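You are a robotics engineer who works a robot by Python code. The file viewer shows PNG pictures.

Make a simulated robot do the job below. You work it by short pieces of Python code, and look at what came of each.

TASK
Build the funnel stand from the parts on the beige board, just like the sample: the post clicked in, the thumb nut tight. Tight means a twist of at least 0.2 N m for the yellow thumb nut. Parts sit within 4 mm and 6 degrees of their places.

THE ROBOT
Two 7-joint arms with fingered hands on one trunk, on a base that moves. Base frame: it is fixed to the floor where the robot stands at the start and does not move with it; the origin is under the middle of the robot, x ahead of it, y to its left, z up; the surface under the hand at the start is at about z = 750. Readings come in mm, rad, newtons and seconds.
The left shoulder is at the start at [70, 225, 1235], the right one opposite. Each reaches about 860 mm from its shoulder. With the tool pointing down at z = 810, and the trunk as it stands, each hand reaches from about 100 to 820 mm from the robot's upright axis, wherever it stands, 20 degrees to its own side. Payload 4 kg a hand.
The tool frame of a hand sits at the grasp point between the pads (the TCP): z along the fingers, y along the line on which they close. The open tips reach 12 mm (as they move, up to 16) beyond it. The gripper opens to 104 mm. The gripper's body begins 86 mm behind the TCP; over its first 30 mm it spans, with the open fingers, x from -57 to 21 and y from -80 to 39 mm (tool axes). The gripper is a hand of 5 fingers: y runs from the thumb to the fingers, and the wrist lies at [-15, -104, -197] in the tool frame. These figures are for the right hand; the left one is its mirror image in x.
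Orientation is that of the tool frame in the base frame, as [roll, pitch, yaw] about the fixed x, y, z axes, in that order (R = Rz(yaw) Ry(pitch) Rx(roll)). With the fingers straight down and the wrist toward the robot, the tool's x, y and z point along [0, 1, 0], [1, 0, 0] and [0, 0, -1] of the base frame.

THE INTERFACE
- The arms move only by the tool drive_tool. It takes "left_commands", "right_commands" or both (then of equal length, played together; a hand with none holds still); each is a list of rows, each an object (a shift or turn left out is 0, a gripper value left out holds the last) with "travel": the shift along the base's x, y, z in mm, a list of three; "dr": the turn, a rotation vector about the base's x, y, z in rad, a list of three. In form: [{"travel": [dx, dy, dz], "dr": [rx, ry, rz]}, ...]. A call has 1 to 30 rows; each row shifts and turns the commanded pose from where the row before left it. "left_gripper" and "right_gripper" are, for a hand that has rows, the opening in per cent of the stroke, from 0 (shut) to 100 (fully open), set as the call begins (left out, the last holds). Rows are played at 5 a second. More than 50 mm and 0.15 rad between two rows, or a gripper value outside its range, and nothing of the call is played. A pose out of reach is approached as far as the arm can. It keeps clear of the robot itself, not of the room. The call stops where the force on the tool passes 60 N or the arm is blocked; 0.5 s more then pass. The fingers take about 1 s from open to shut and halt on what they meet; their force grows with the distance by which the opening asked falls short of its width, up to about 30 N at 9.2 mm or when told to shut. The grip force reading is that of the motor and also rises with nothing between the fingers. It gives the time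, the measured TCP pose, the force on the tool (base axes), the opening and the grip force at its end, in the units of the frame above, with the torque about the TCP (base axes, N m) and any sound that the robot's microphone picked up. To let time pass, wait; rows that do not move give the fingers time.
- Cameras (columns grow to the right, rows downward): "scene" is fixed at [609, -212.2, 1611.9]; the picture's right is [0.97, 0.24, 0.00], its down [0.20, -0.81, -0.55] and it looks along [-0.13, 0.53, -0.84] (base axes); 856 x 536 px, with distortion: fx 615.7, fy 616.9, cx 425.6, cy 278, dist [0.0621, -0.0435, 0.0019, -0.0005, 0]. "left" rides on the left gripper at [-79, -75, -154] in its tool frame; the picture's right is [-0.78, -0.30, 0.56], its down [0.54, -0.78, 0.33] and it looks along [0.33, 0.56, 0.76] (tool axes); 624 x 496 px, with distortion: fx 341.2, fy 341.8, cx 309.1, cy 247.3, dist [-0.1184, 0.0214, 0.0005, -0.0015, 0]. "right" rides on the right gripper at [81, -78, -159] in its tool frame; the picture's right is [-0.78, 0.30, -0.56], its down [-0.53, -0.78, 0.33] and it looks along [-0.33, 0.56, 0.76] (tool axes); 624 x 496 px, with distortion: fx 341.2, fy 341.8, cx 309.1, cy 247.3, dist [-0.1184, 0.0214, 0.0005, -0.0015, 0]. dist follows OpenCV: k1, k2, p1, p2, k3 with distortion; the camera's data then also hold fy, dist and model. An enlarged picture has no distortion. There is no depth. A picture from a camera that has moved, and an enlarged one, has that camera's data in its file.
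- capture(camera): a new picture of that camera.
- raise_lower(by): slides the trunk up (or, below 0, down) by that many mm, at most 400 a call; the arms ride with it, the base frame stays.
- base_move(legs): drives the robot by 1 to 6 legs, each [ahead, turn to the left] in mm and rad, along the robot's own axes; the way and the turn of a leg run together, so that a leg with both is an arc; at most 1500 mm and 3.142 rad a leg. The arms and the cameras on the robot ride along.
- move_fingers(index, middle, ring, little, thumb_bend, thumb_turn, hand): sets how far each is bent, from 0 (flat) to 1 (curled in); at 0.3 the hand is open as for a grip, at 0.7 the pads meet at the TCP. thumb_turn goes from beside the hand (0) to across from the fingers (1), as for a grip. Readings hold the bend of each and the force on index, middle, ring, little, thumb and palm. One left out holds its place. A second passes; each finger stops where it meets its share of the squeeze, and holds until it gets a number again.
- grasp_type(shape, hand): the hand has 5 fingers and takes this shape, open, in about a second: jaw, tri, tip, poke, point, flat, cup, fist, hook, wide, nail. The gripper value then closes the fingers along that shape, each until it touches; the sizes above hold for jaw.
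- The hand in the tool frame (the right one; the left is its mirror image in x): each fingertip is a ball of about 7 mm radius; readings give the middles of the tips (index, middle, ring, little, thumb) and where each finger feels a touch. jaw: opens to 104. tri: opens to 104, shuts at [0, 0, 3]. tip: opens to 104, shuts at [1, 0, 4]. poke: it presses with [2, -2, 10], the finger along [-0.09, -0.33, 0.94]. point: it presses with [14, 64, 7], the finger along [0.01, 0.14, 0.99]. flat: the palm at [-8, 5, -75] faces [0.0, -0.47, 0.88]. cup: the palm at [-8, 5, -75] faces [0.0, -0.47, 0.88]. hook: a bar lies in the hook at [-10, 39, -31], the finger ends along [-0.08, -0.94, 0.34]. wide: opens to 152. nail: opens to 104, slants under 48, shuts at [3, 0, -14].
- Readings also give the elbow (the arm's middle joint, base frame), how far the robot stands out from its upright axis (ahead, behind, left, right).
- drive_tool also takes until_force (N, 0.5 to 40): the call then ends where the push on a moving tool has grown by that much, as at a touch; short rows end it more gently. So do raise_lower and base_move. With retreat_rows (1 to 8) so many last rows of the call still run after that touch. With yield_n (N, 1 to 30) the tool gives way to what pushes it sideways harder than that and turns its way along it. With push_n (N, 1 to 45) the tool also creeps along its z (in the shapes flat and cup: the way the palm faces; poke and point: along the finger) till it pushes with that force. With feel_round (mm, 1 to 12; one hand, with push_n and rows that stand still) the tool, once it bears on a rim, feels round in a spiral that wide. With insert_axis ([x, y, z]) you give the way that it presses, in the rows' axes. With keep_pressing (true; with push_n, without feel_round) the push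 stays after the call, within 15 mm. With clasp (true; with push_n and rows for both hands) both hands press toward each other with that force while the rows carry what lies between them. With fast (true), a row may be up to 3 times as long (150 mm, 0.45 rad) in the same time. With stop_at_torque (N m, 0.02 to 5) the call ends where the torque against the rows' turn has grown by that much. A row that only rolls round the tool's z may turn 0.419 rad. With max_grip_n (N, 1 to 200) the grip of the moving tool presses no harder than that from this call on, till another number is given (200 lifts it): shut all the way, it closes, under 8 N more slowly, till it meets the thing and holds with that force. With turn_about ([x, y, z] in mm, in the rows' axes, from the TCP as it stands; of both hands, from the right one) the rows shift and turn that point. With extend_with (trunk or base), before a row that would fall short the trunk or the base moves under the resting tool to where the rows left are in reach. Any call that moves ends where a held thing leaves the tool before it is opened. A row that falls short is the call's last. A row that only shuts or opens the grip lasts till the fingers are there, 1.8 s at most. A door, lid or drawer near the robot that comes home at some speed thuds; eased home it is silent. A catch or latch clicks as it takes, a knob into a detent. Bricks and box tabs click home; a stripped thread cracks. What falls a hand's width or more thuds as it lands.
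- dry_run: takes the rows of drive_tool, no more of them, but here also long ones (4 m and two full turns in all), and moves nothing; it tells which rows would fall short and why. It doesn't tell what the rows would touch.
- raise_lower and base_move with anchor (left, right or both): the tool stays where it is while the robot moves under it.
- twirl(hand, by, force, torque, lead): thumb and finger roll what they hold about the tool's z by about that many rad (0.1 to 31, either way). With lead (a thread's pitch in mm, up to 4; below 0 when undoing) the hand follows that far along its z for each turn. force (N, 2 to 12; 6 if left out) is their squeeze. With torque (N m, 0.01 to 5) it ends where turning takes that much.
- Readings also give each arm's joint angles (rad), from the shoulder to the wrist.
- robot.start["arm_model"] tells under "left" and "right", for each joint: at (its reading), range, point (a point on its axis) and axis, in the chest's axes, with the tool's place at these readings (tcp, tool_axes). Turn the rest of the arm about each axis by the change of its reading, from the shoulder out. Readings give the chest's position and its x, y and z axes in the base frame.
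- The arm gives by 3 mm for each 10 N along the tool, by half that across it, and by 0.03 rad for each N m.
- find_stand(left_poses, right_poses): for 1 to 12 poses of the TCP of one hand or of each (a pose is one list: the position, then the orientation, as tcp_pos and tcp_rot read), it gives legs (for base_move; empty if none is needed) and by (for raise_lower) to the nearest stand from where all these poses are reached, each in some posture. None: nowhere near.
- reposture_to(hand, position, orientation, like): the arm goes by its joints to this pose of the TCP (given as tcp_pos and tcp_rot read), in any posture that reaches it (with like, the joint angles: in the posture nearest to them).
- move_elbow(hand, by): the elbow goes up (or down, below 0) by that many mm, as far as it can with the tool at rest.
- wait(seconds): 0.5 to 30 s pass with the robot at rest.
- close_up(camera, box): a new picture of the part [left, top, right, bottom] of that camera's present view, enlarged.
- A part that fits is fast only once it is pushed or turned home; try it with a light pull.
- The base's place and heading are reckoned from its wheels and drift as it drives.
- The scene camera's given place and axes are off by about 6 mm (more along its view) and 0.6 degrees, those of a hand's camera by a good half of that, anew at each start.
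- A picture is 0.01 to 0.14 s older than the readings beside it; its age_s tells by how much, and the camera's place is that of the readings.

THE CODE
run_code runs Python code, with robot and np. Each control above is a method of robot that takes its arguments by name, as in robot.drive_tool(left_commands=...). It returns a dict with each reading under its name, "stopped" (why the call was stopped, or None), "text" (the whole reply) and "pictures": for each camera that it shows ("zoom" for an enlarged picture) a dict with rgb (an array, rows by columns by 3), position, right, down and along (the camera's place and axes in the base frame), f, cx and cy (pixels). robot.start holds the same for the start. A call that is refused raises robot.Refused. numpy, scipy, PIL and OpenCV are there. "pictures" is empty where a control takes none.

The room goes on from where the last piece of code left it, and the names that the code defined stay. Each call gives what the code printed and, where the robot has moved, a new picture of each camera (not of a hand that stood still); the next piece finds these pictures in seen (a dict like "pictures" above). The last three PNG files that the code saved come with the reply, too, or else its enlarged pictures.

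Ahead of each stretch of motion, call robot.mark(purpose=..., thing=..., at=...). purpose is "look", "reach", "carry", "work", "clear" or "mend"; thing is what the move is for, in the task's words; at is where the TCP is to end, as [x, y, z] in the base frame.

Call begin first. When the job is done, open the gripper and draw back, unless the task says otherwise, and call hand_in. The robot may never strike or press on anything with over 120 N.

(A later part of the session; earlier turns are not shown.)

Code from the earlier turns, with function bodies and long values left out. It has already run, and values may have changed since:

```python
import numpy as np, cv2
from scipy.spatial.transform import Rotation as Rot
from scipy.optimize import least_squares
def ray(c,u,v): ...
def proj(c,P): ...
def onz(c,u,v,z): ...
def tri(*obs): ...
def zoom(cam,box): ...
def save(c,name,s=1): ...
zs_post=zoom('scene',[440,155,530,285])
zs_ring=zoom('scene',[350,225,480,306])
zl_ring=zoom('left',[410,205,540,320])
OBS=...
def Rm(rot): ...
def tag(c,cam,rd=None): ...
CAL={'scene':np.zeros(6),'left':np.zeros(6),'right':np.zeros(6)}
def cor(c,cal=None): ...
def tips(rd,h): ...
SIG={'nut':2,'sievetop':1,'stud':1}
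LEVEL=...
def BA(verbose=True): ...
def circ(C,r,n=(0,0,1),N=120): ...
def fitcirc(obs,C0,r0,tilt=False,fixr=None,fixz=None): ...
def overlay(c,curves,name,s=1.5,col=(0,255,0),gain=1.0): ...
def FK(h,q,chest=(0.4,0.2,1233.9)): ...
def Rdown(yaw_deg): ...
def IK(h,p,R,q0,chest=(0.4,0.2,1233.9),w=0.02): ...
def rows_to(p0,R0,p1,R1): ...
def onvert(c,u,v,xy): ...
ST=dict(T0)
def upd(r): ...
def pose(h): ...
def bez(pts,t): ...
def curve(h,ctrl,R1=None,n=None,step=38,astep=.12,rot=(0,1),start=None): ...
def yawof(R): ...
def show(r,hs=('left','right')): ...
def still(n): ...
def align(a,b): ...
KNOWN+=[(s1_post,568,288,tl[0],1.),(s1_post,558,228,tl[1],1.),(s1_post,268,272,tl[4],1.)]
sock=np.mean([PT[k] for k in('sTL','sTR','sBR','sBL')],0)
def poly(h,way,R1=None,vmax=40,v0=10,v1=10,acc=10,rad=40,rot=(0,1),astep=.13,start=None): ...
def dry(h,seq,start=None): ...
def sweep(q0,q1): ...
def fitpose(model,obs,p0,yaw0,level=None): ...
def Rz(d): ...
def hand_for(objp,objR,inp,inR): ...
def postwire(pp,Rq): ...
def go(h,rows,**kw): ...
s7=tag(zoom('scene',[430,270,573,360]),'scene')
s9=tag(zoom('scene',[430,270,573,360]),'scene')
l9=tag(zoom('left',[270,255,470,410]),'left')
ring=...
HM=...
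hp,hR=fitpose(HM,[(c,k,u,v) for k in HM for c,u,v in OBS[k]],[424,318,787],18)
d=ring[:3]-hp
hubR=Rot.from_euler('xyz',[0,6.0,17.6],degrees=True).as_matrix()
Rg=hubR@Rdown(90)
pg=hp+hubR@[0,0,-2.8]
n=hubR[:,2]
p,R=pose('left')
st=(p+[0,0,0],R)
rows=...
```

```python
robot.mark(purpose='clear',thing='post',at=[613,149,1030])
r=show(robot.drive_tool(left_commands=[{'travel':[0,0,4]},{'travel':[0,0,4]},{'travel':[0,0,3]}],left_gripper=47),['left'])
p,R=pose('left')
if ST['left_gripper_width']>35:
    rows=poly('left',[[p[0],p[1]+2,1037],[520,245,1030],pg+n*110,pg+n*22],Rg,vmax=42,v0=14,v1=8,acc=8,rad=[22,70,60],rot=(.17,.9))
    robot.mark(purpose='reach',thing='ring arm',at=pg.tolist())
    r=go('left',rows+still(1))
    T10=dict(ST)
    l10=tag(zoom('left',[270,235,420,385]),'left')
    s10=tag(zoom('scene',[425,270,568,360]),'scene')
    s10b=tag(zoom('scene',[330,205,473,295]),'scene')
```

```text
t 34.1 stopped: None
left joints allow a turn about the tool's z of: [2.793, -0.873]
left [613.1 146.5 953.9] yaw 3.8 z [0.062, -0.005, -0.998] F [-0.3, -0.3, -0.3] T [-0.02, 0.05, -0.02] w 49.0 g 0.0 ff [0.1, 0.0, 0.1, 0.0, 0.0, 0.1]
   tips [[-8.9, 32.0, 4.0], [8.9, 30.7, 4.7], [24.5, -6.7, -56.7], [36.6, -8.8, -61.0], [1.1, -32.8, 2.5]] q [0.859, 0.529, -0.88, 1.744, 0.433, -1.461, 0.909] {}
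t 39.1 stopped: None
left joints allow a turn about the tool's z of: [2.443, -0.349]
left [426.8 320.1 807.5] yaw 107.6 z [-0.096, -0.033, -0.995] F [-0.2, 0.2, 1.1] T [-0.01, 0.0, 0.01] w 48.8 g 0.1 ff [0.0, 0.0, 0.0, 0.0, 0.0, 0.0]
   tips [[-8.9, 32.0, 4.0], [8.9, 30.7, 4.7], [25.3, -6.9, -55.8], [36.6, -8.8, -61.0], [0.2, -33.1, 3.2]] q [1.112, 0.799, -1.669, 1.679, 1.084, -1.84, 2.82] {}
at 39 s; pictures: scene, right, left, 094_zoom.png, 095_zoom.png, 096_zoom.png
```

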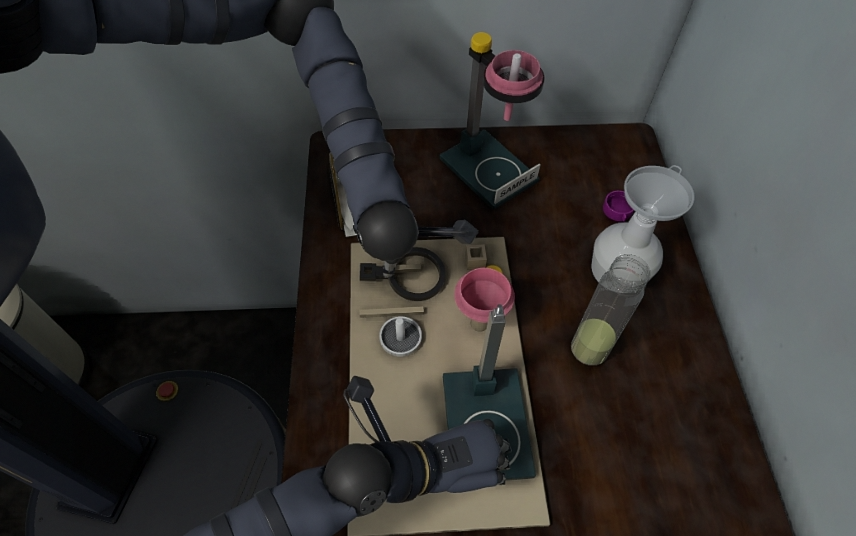

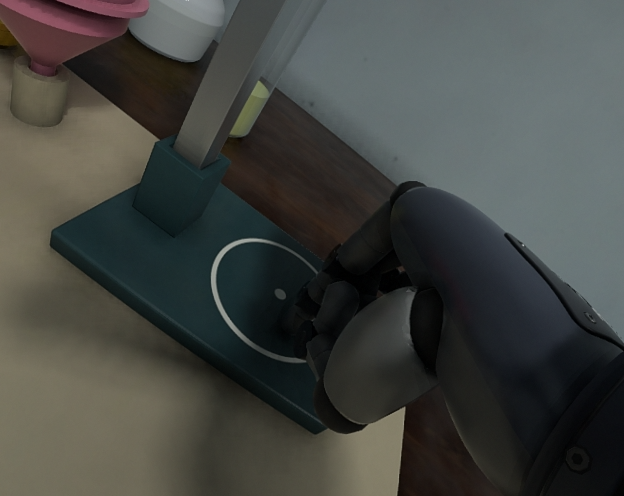

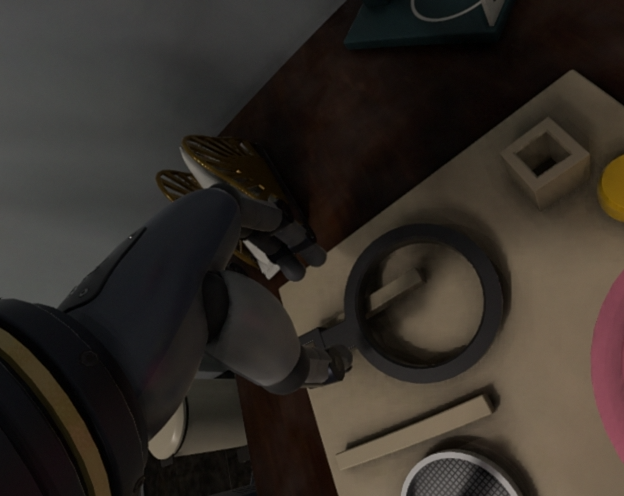

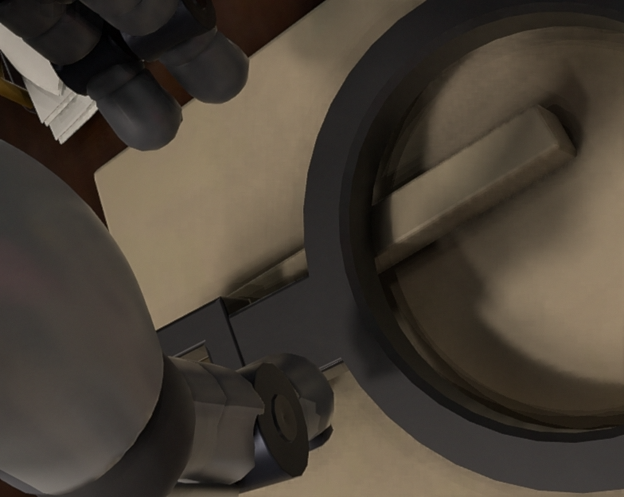

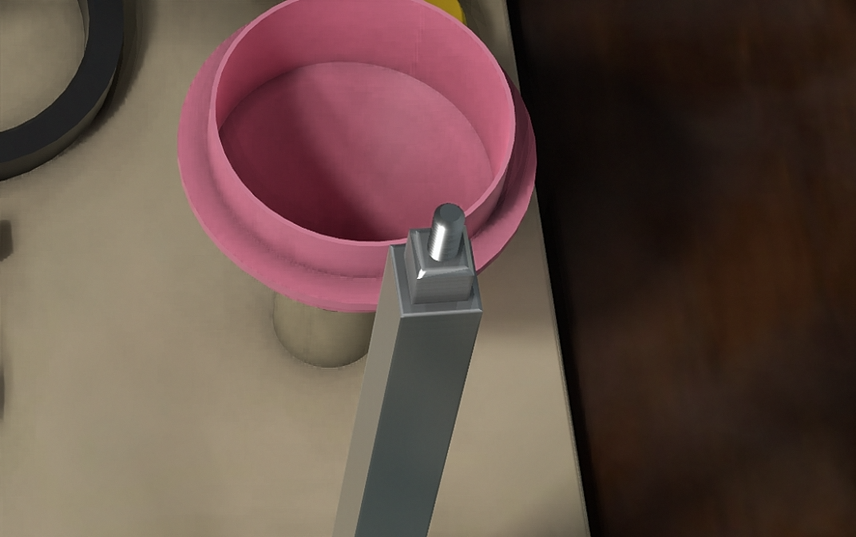

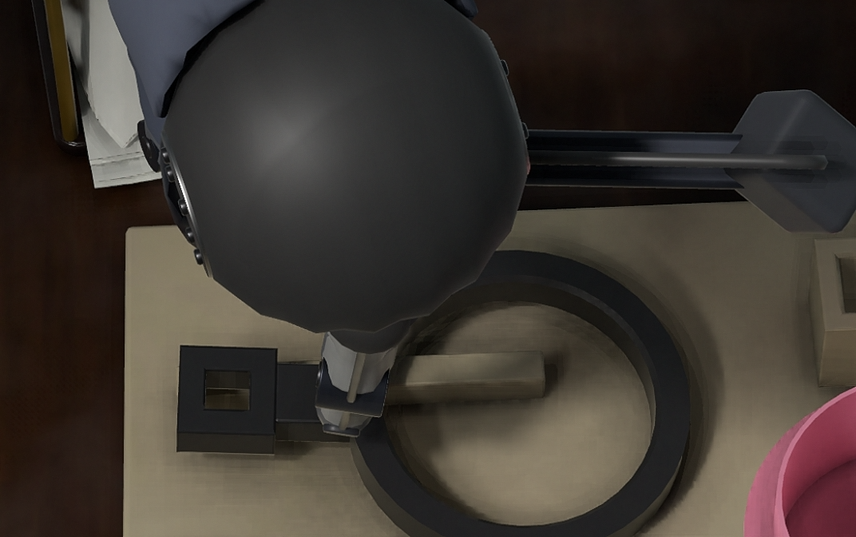

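```python
s11=tag(zoom('scene',[345,235,488,325]),'scene')
l11=tag(zoom('left',[290,210,520,395]),'left')
save(np.clip(s11['rgb']*1.7,0,255).astype(np.uint8),'a.png',1.5);save(np.clip(l11['rgb']*1.9,0,255).astype(np.uint8),'b.png',2);save(np.clip(l10['rgb']*1.9,0,255).astype(np.uint8),'c.png',2)
```

```text
at 39 s; pictures: a.png, b.png, c.png
```

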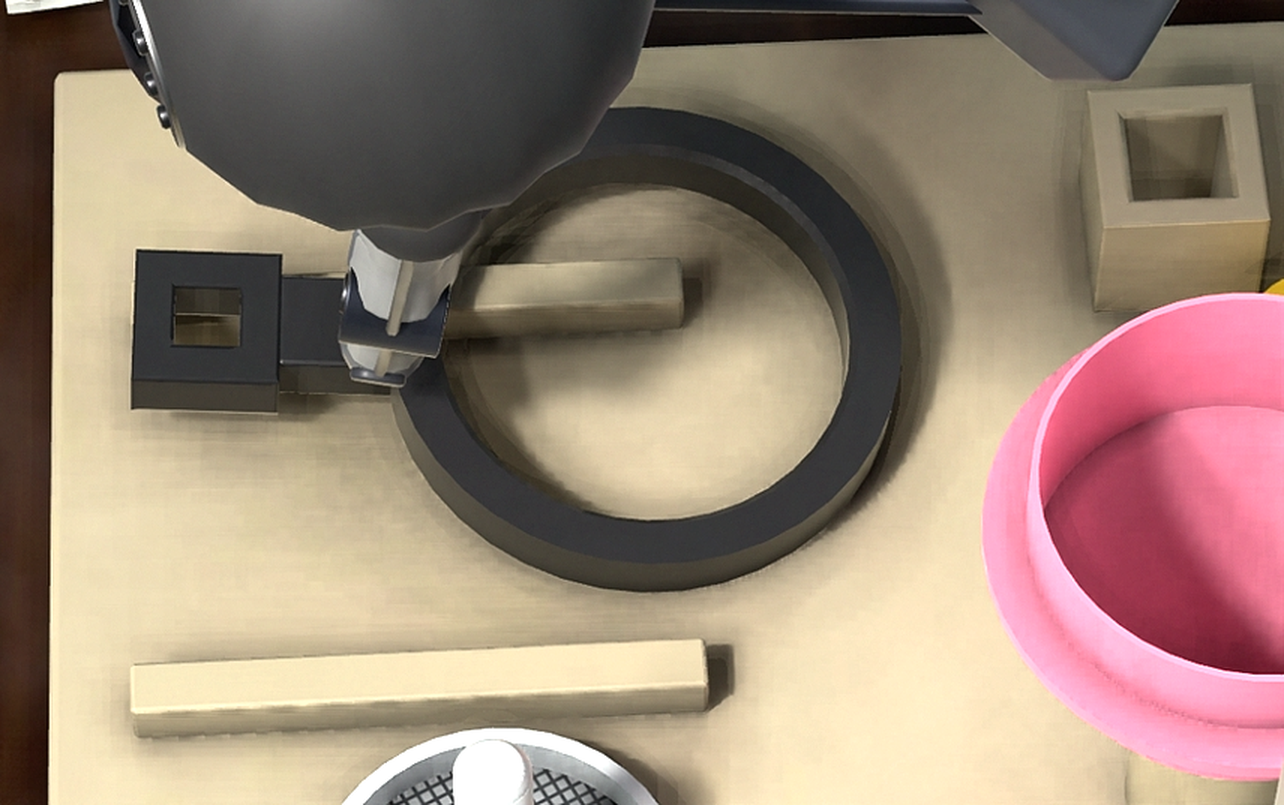

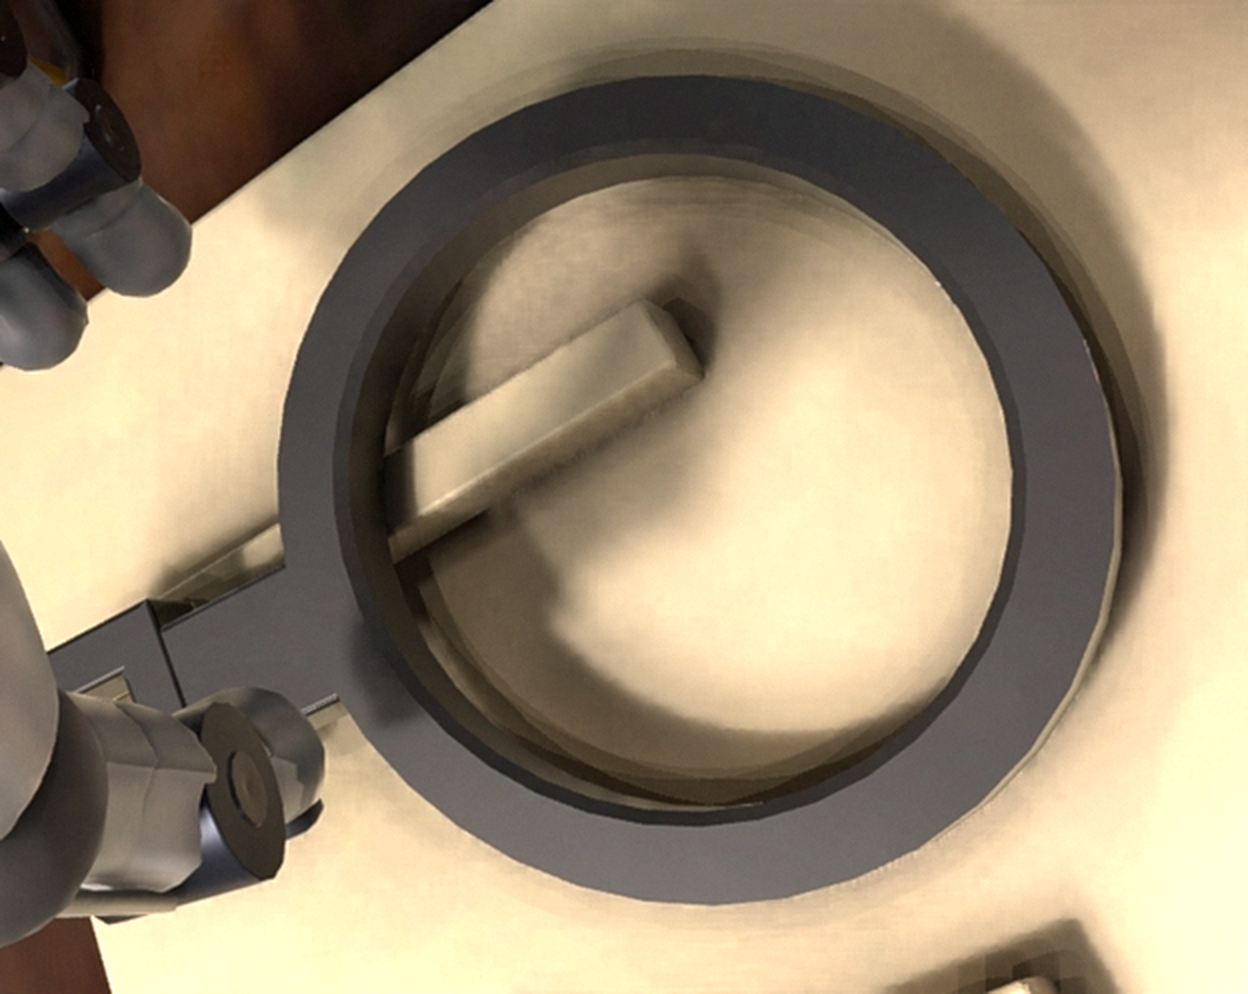

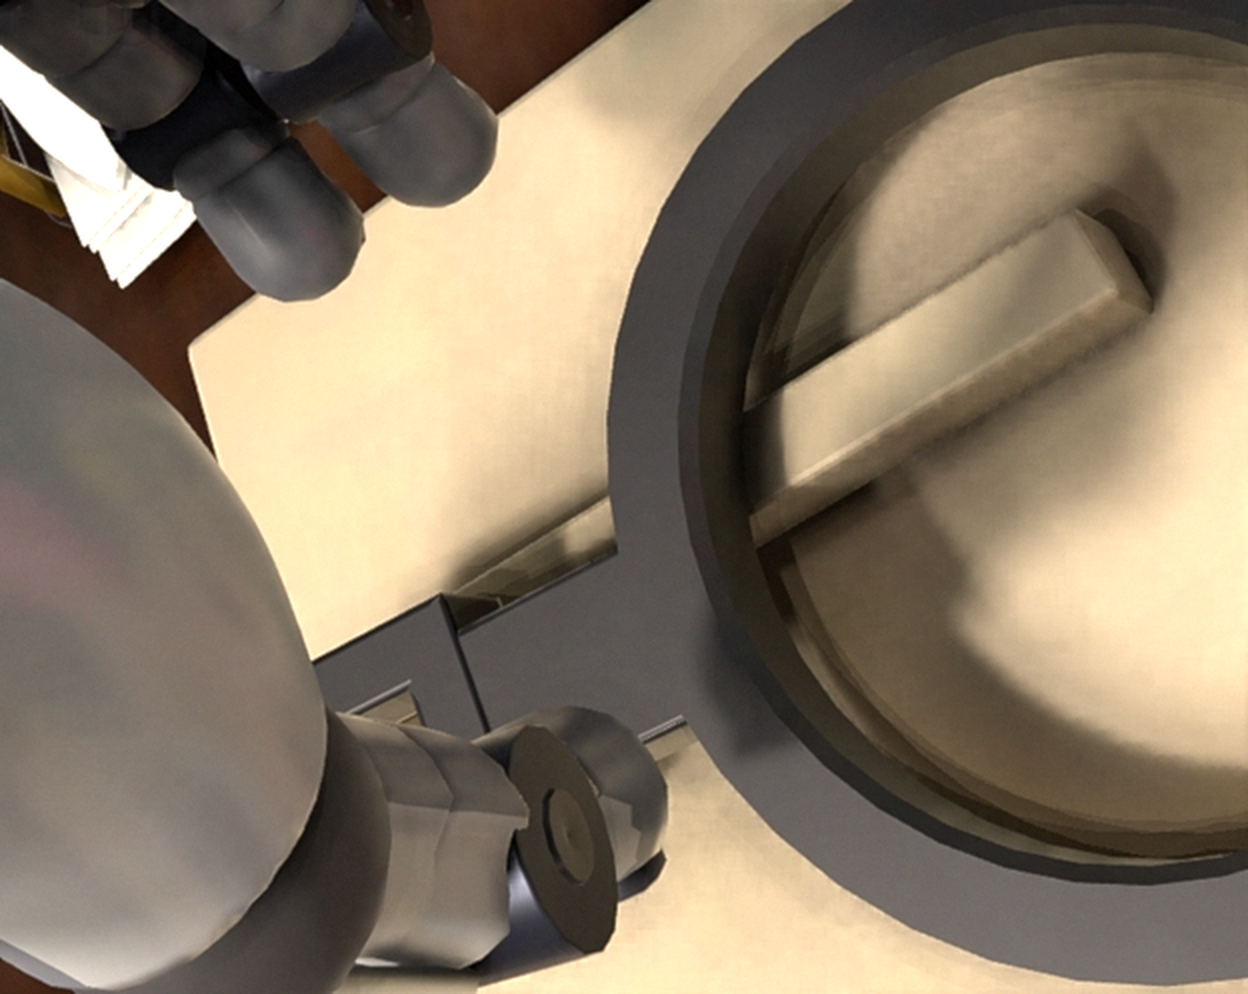

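```python
def sc(pts,s): return [((u+.5)/s-.5,(v+.5)/s-.5) for u,v in pts]
RC=np.array([77.8,0,-0.5]);RR=45.6
def fitarm(pobs,cobs,p0,yaw0):
    rays=[ray(cor(c),u,v) for c,pts in cobs for u,v in pts]
    def res(x):
        R=Rot.from_euler('xyz',x[3:],degrees=True).as_matrix();r=[]
        for c,k,u,v in pobs:
            d=cor(c);P=x[:3]+R@HM[k];r+=list((proj(d,P)[0]-[u,v])*((P-d['position'])@d['along'])/d['f'])
        C=x[:3]+R@RC;nn=R[:,2]
        r+=[np.linalg.norm(o+d*((C-o)@nn)/(d@nn)-C)-RR for o,d in rays]
        return r
    s=least_squares(res,np.r_[p0,0,0,yaw0],loss='soft_l1',f_scale=.5)
    print('pos',s.x[:3],'rpy',s.x[3:],'res',np.round(s.fun,1))
    return s.x[:3],Rot.from_euler('xyz',s.x[3:],degrees=True).as_matrix()
def armwire(p,R):
    return [np.array([p+R@HM[a+k] for k in('TL','TR','BR','BL','TL')]) for a in 'rh']+[circ(p+R@RC,RR,R[:,2])]
ks=['rTL','rTR','rBR','rBL','hTL','hTR','hBR','hBL']
pobs=[(s11,k,u,v) for k,(u,v) in zip(ks,sc([(136,250),(282,254),(279,383),(133,380),(172,286),(243,288),(241,348),(171,346)],1.5))]
pobs+=[(l10,k,u,v) for k,(u,v) in zip(['rTR','hTR'],sc([(443,594),(411,681)],2))]
cobs=[(s11,sc([(640,107),(800,158),(901,330),(860,470),(665,562),(480,502),(398,392)],1.5)),(l11,sc([(700,75),(480,128),(330,280),(278,470),(338,694),(480,838),(710,903),(940,838),(1117,520),(1025,238),(880,120)],2))]
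hp,hR=fitarm(pobs,cobs,[402,298,787],15)
overlay(s11,armwire(hp,hR),'a.png',gain=1.6);overlay(l11,armwire(hp,hR),'b.png',gain=1.6)
Rg=hR@Rdown(90);pg=hp+hR@[0,0,-2.8];n=hR[:,2];print(pg,n)
print(dry('left',[(pg+n*20,Rg),(pg,Rg),(pg+[0,0,60],Rg),([520,250,1030],Rdown(60)),([614,153,1020],Rdown(18)),([614,153,985],Rdown(18))]))
```

```text
pos [400.22 300.35 780.97] rpy [ 5.81  2.84 13.81] res [ 0.8  0.6  0.8  0.6  0.3  0.   0.  -0.2  1.   0.1  0.5  0.1  0.4  0.2  0.6  0.2 -0.4 -0.7 -0.4 -0.7  0.6  0.1 -0.3  0.3 -0.3 -0.4  0.5  0.3 -0.2 -0.5 -0.6
 -0.6 -0.4  0.1  1.4  2.   1.7  1.1]
[400.02 300.59 778.19] [ 0.07 -0.09  0.99]
every row is in reach
at 39 s; pictures: scene, a.png, b.png
```

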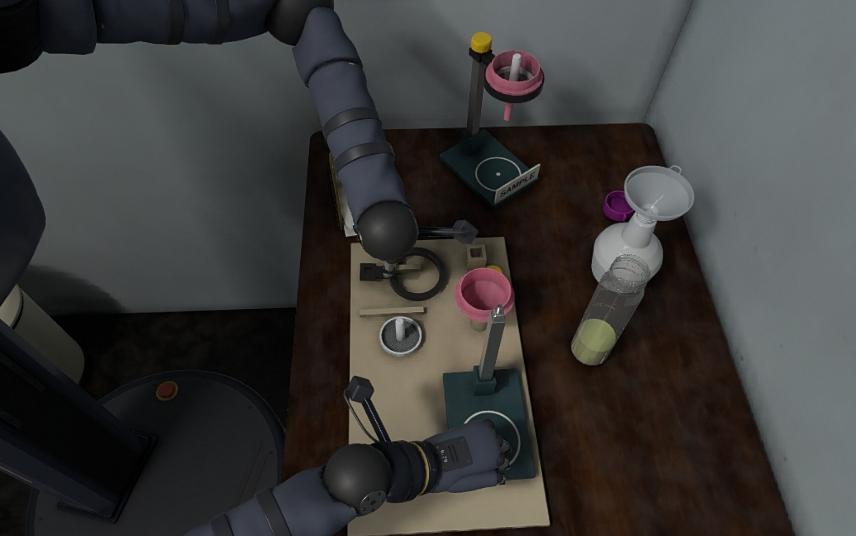

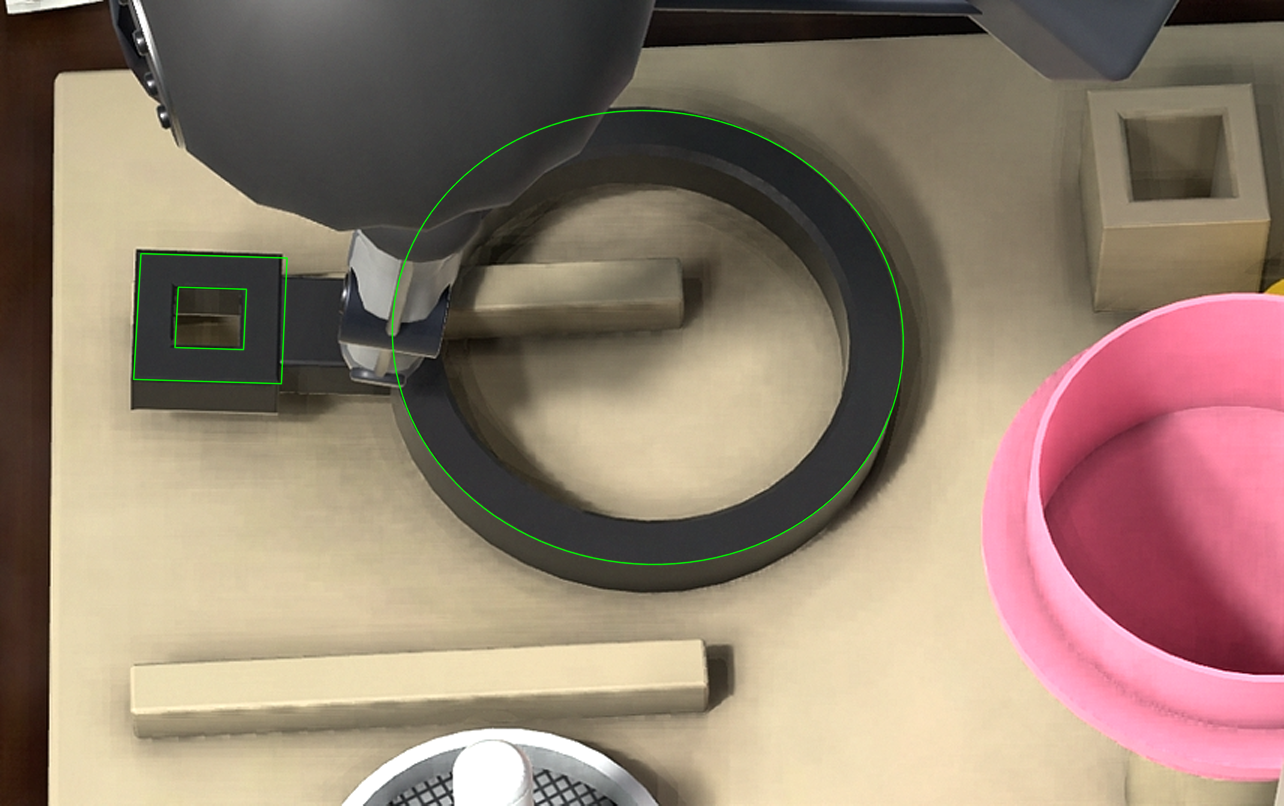

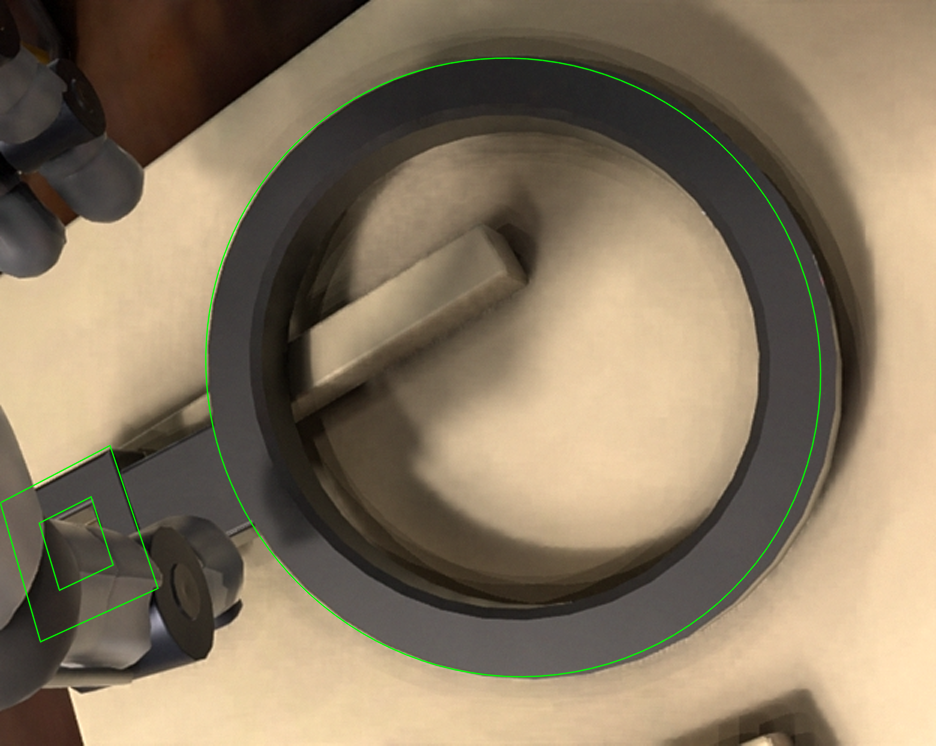

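```python
robot.mark(purpose='reach',thing='ring arm',at=pg.tolist())
rows=poly('left',[pg+n*26,pg],Rg,vmax=14,v0=7,v1=5,acc=4,rad=14,rot=(0,.7))
r=go('left',rows+still(1),left_gripper=40)
p,R=pose('left');print('hub top centre in tool',R.T@(hp-p),'rot err',np.degrees(Rot.from_matrix(R.T@Rg).as_rotvec()))
l12=tag(zoom('left',[260,235,400,385]),'left');s12=tag(zoom('scene',[320,225,463,315]),'scene')
overlay(l12,armwire(hp,hR),'a.png',gain=1.9,s=2);overlay(s12,armwire(hp,hR),'b.png',gain=1.6)
```

```text
t 41.0 stopped: None
left joints allow a turn about the tool's z of: [2.443, -0.175]
left [399.3 300.2 778.2] yaw 103.5 z [-0.066, 0.088, -0.994] F [-0.6, 0.4, 0.5] T [-0.04, 0.01, 0.0] w 40.0 g 0.0 ff [0.0, 0.0, 0.0, 0.0, 0.0, 0.0]
   tips [[-8.0, 27.9, 4.3], [9.7, 26.8, 3.9], [25.3, -6.9, -55.8], [35.8, -7.7, -62.0], [0.3, -28.2, 2.7]] q [1.059, 0.712, -1.768, 1.724, 0.983, -1.88, 2.967] {}
hub top centre in tool [-0.81  0.21 -2.8 ] rot err [0.02 0.38 0.02]
at 41 s; pictures: scene, left, a.png, b.png
```

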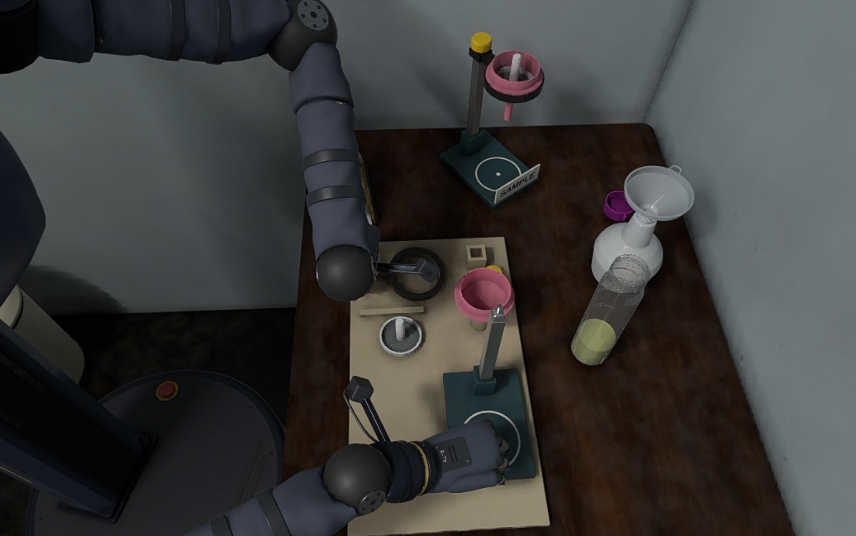

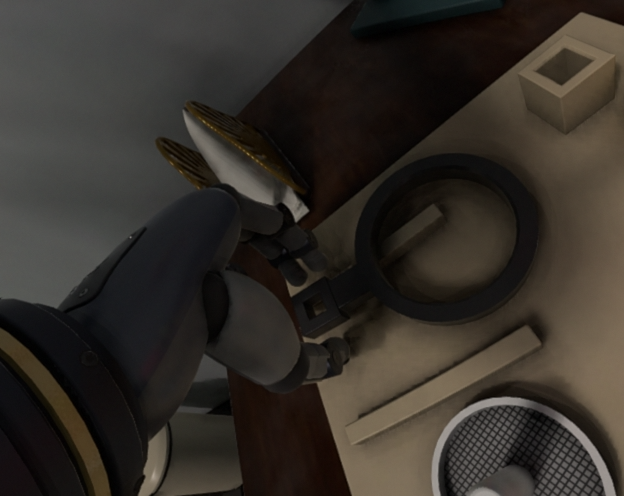

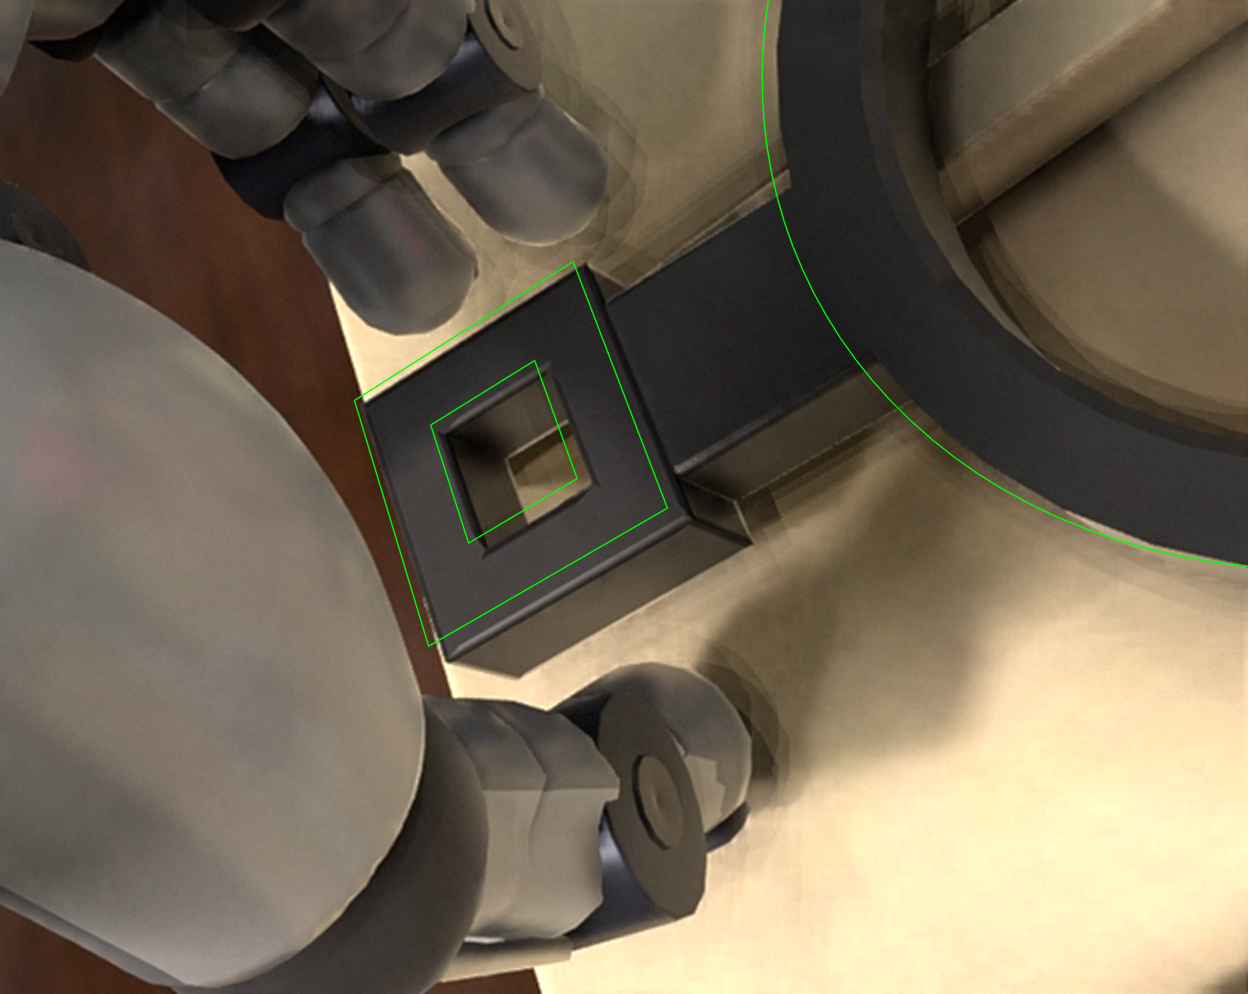

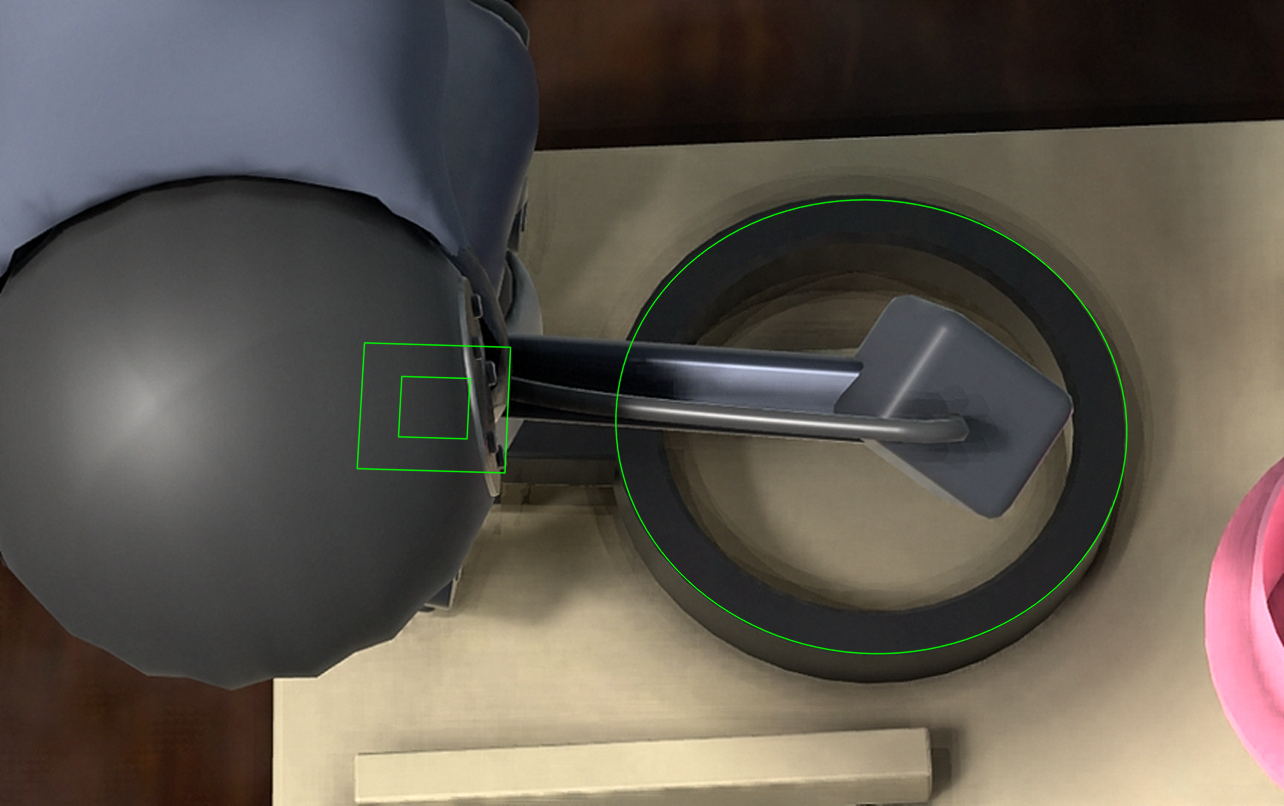

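```python
T12=dict(ST)
l12b=tag(zoom('left',[500,5,624,140]),'left');l12c=tag(zoom('left',[335,310,555,455]),'left');l12d=tag(zoom('left',[335,145,555,335]),'left')
save(np.clip(l12b['rgb']*1.5,0,255).astype(np.uint8),'a.png',1.5);save(np.clip(l12c['rgb']*1.5,0,255).astype(np.uint8),'b.png',1.5);save(np.clip(l12d['rgb']*1.9,0,255).astype(np.uint8),'c.png',1.5)
```

```text
at 41 s; pictures: a.png, b.png, c.png
```

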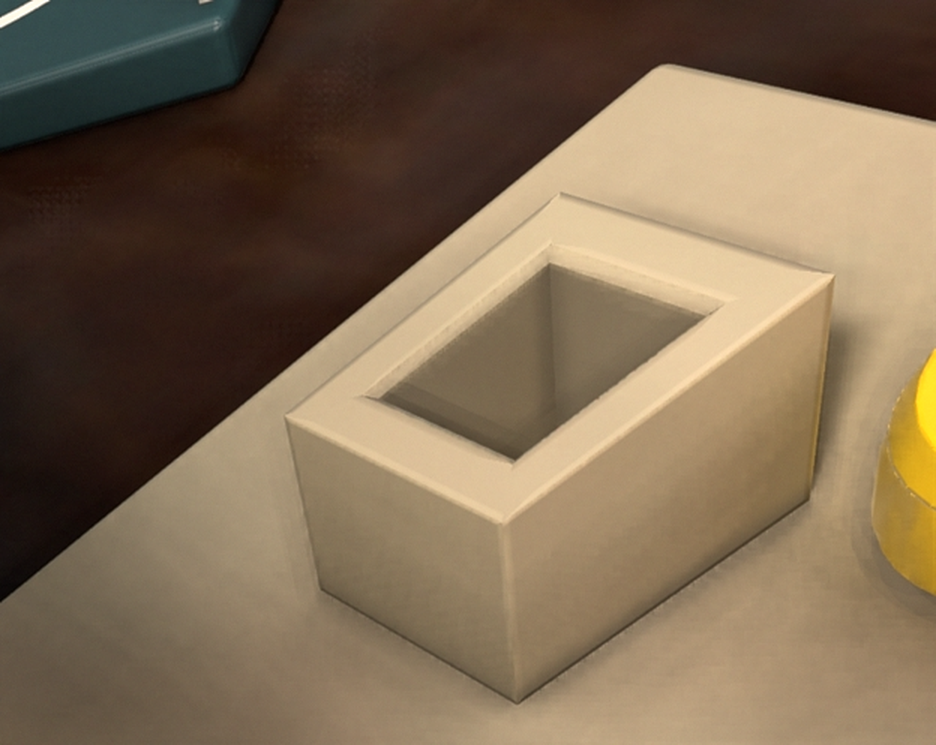

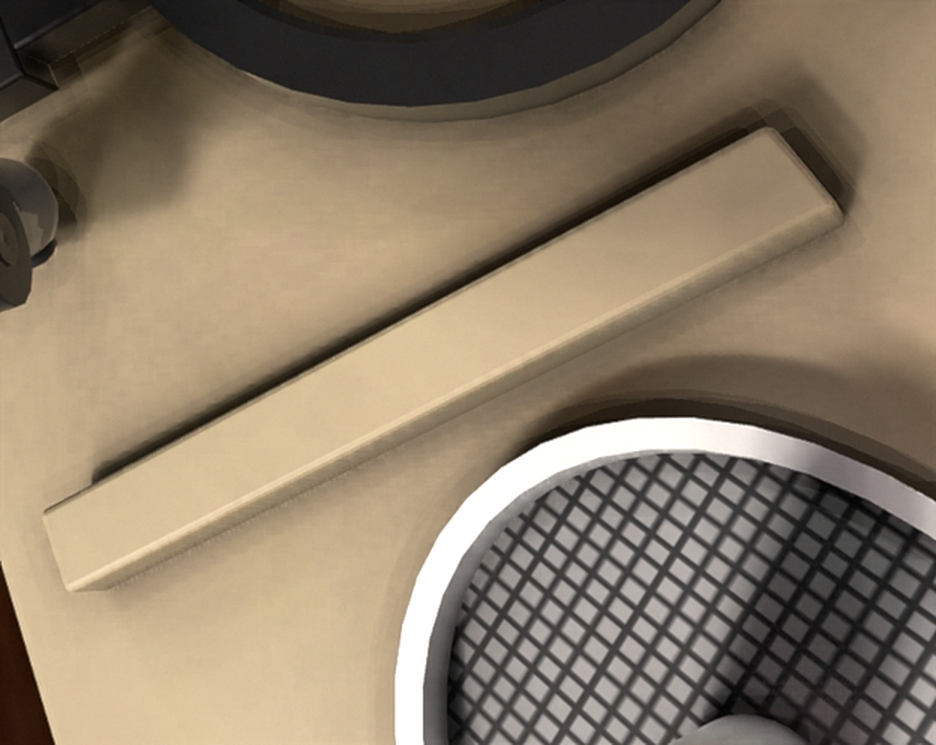

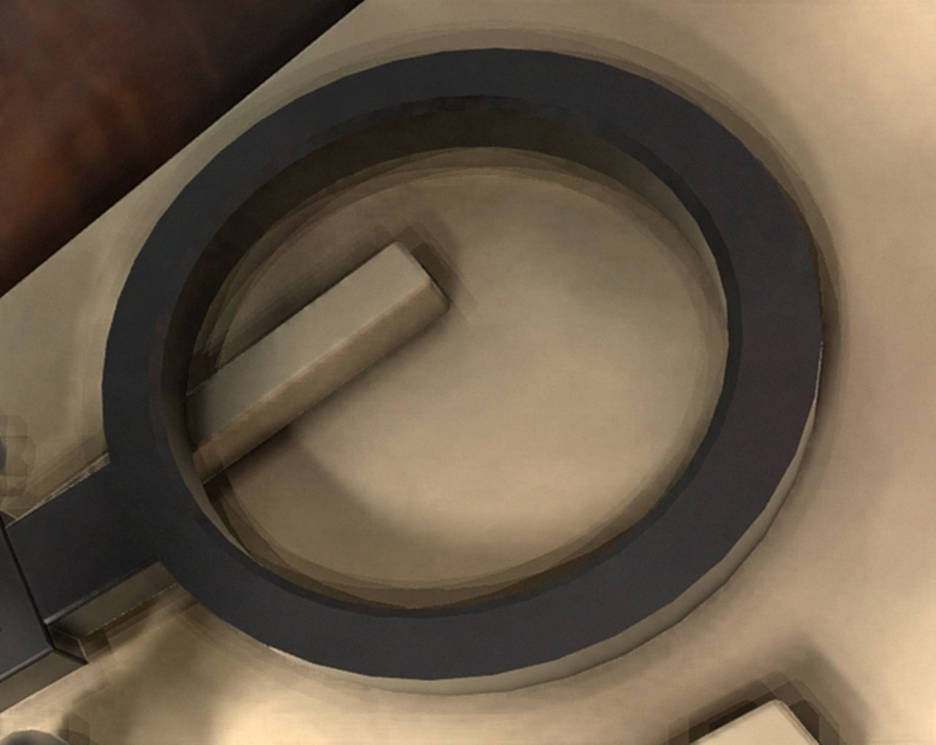

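```python
def add(n,c,uv,s=1): OBS.setdefault(n,[]).append((c,*sc([uv],s)[0]))
for k,a,b in zip(['kTL','kTR','kBR','kBL'],[(286,416),(561,192),(835,275),(503,525)],[(1088,90),(1252,84),(1270,220),(1102,227)]):
    OBS[k]=[o for o in OBS[k] if o[0] is not zs_post];add(k,l12b,a,1.5);add(k,s11,b,1.5)
add('brdTR',l12b,(662,63),1.5)
add('brdTL',s11,(55,73),1.5);add('brdTL',l10,(188,348),2)
for k,a,b in zip(['b2TL','b2TR','b2BR','b2BL'],[(43,512),(770,126),(834,202),(69,590)],[(130,664),(703,638),(708,681),(132,712)]):
    add(k,l12c,a,1.5);add(k,s11,b,1.5)
LEVEL.append(['b2TL','b2TR','b2BR','b2BL'])
n12=[(362,405),(585,263),(690,519),(447,659),(441,431),(549,364),(597,486),(485,555)]
for k,a,b in zip(ks,n12,[(136,250),(282,254),(279,383),(133,380),(172,286),(243,288),(241,348),(171,346)]):
    add('n'+k,l12,a,2);add('n'+k,s11,b,1.5)
add('nrTR',l10,(443,594),2);add('nhTR',l10,(411,681),2)
tl=tips(T12,'left');KNOWN+=[(l12,*sc([(541,176)],2)[0],tl[0],1.),(l12,*sc([(407,266)],2)[0],tl[1],1.),(l12,*sc([(660,752)],2)[0],tl[4],1.5)]
for k in CAL: CAL[k]=np.r_[CAL[k][:6],0.]
def cor(c,cal=None):
    k=(cal or CAL)[c['cam']]
    A=np.c_[c['right'],c['down'],c['along']]
    u,s,vt=np.linalg.svd(A);A=u@vt
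    d={a:b for a,b in c.items()}
    d['position']=np.array(c['position'])+A@k[:3]
    B=A@Rot.from_rotvec(k[3:6]).as_matrix()
    d['right'],d['down'],d['along']=B.T
    d['f']=c['f']*(1+k[6]);d['fy']=c.get('fy',c['f'])*(1+k[6])
    return d
def BA(verbose=True):
    names=list(OBS);P0=[]
    for n in names:
        o=[(cor(c),u,v) for c,u,v in OBS[n]]
        P0.append(tri(*o)[0] if len(o)>1 else onz(*o[0],760))
    x0=np.r_[CAL['scene'],CAL['left'],CAL['right'],np.ravel(P0)]
    def res(x):
        cal={'scene':x[:7],'left':x[7:14],'right':x[14:21]};P=dict(zip(names,x[21:].reshape(-1,3)));r=[]
        for k,s in (('scene',1),('left',.6),('right',.6)):
            r+=list(cal[k]/(np.array([4*s,4*s,12*s,.007*s,.007*s,.007*s,.015])))
        cache={}
        def e(c,u,v,p,s):
            if id(c) not in cache: cache[id(c)]=cor(c,cal)
            d=cache[id(c)];z=(p-d['position'])@d['along']
            return list((proj(d,p)[0]-[u,v])*z/d['f']/s)
        for n in names:
            for c,u,v in OBS[n]: r+=e(c,u,v,P[n],SIG.get(n,.5))
        for c,u,v,p,s in KNOWN: r+=e(c,u,v,p,s)
        for g in LEVEL:
            z=np.array([P[n][2] for n in g]);r+=list((z-z.mean())/.3)
        r.append((P['dot'][2]-771.3)/.7)
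        return np.array(r)
    s=least_squares(res,x0,x_scale=np.r_[[1,1,1,.001,.001,.001,.001]*3,np.ones(len(x0)-21)],loss='soft_l1',f_scale=2,max_nfev=25)
    x=s.x;CAL.update({'scene':x[:7],'left':x[7:14],'right':x[14:21]});P=dict(zip(names,x[21:].reshape(-1,3)))
    print('cost',s.cost)
    for k in CAL: print(k,CAL[k][:3],np.degrees(CAL[k][3:6]),round(CAL[k][6],4))
    if verbose:
        for n in names:
            o=[(cor(c),u,v) for c,u,v in OBS[n]];print(n,P[n],tri(*o)[1] if len(o)>1 else '')
        for c,u,v,p,sg in KNOWN:
            o,d=ray(cor(c),u,v);print('known',c['cam'],round(float(np.linalg.norm(np.cross(p-o,d))),1),end='; ')
    return P
PT=BA()
p,R=pose('left');print();print([R.T@(PT['n'+k]-p) for k in ks])
```

```text
cost 48.61900889263005
scene [ 1.17 -1.02  4.2 ] [-0.53  0.54 -0.36] 0.0125
left [ -2.06   2.47 -11.92] [-0.    0.03 -0.18] -0.003
right [ 2.12 -0.72 10.23] [ 0.09 -0.03  0.11] 0.0008
bTL [553.44 156.85 770.84] [0.1, 0.1, 0.1]
bTR [656.7  190.83 770.63] [0.3, 0.5, 0.7]
bBR [704.43  44.88 770.89] [0.1, 0.6, 0.6]
bBL [601.9   11.38 770.82] [0.1, 0.1]
dot [637.51  76.59 771.03] [0.2, 0.4, 0.3]
sTL [594.95 159.74 813.6 ] [0.1, 0.2, 0.4, 0.2]
sTR [621.3  168.43 813.57] [0.3, 0.4, 0.2, 0.4]
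sBR [630.26 141.94 813.51] [0.3, 0.2, 0.4, 0.1]
sBL [603.7  133.65 813.49] [0.4, 0.2, 0.3, 0.1]
rTL [408.8  326.12 787.59] [0.7, 0.7]
rTR [433.55 334.49 783.98] [0.3, 0.3]
rBR [441.17 310.24 784.75] [0.1, 0.1]
rBL [416.64 302.47 786.93] [0.1, 0.1]
hTL [417.71 322.59 786.  ] [0.1, 0.1]
hTR [429.32 326.27 784.6 ] [0.2, 0.2]
hBR [432.85 314.73 785.22] [0.2, 0.2]
hBL [421.46 311.08 786.34] [0.2, 0.2]
stud [561.34 372.59 988.31] [0.5, 0.2, 0.4]
pBL [556.13 362.85 963.82] [0.4, 0.3, 0.4]
pTL [551.35 377.68 963.86] [0.5, 0.3, 0.2]
kBL [551.39 353.44 787.07] [0.5, 0.3, 0.3]
kTL [542.64 381.23 787.22] [0.9, 0.5, 0.2, 0.6]
kBR [579.87 362.24 787.02] [0.4, 0.4, 0.1, 0.1]
kTR [571.02 390.03 787.17] [0.5, 0.1, 0.5]
brdTR [598.65 434.75 758.5 ] [0.2, 0.3, 0.2]
nut [594.37 345.6  780.52] [1.1, 1.1]
sievetop [478.42 206.29 815.91] [0.2, 0.2]
brdBR [733.4   -2.94 758.63] [0.2, 0.2]
brdTL [352.99 359.05 758.69] [0.6, 0.9, 0.4]
brdBL [486.21 -79.24 758.61] 
sdot [564.53 569.23 761.03] [0.3, 0.6, 0.3]
sBLc [569.49 494.49 761.01] [0.6, 0.6]
sTLc [450.12 588.35 760.94] [0.7, 0.7]
spout [563.69 568.01 894.93] [0.1, 0.1]
pBR [571.04 367.06 963.83] [0.1, 0.1]
b2TL [405.03 236.22 766.73] [0.1, 0.1]
b2TR [500.15 265.33 766.77] [0.2, 0.2]
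b2BR [502.94 256.96 766.79] [0.1, 0.1]
b2BL [408.01 227.27 766.74] [0.0, 0.0]
nrTL [385.27 308.45 783.85] [0.1, 0.1]
nrTR [410.37 314.75 782.77] [0.2, 0.0, 0.2]
nrBR [416.85 290.03 779.81] [0.1, 0.1]
nrBL [392.13 283.54 781.35] [0.1, 0.1]
nhTL [393.21 303.88 782.16] [0.1, 0.1]
nhTR [405.34 306.76 782.17] [0.2, 0.3, 0.5]
nhBR [408.46 295.01 780.57] [0.1, 0.1]
nhBL [396.58 291.87 781.23] [0.2, 0.2]
known scene 1.7; known scene 0.6; known scene 2.7; known left 2.2; known left 1.1; known left 0.6; known left 1.2; known right 0.3; known right 0.6; known right 0.4; known right 1.8; known scene 1.6; known scene 0.9; known scene 0.7; known left 1.6; known left 2.5; known left 2.1; 
[array([11.89, 11.82, -3.97]), array([-14.  ,  11.96,  -3.98]), array([-14.54, -13.76,  -3.65]), array([ 11.06, -14.12,  -4.13]), array([ 5.21,  5.38, -3.21]), array([-7.25,  5.34, -3.76]), array([-7.55, -6.91, -3.42]), array([ 4.75, -7.12, -3.57])]
at 41 s; pictures: none, as the robot has not moved
```

```python
r=show(robot.drive_tool(left_commands=[{'travel':[1.5,0,0.4]}]+still(5),left_gripper=0,max_grip_n=16),['left'])
l13=tag(zoom('left',[260,235,400,385]),'left');l13d=tag(zoom('left',[335,145,555,335]),'left')
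save(np.clip(l13['rgb']*1.9,0,255).astype(np.uint8),'a.png',2);save(np.clip(l13d['rgb']*1.9,0,255).astype(np.uint8),'b.png',1.5)
```

```text
t 42.7 stopped: None
left joints allow a turn about the tool's z of: [2.443, -0.175]
left [400.  301.  778.2] yaw 103.5 z [-0.064, 0.088, -0.994] F [-0.3, 2.8, 1.1] T [0.08, 0.03, -0.04] w 20.6 g 16.2 ff [8.1, 8.9, 0.0, 0.0, 13.9, 0.0]
   tips [[-8.5, 16.5, 3.8], [8.9, 17.0, 3.8], [25.2, -7.1, -59.8], [35.7, -6.3, -65.8], [0.2, -19.0, 3.2]] q [1.061, 0.71, -1.766, 1.717, 0.983, -1.881, 2.962] {'left_mean force': [0.09, 0.89, 1.23], 'left_touch': [[-7.9, 11.7, 3.4], [7.5, 12.4, 6.6], None, None, [0.2, -13.8, 2.6]]}
at 43 s; pictures: scene, left, a.png, b.png
```

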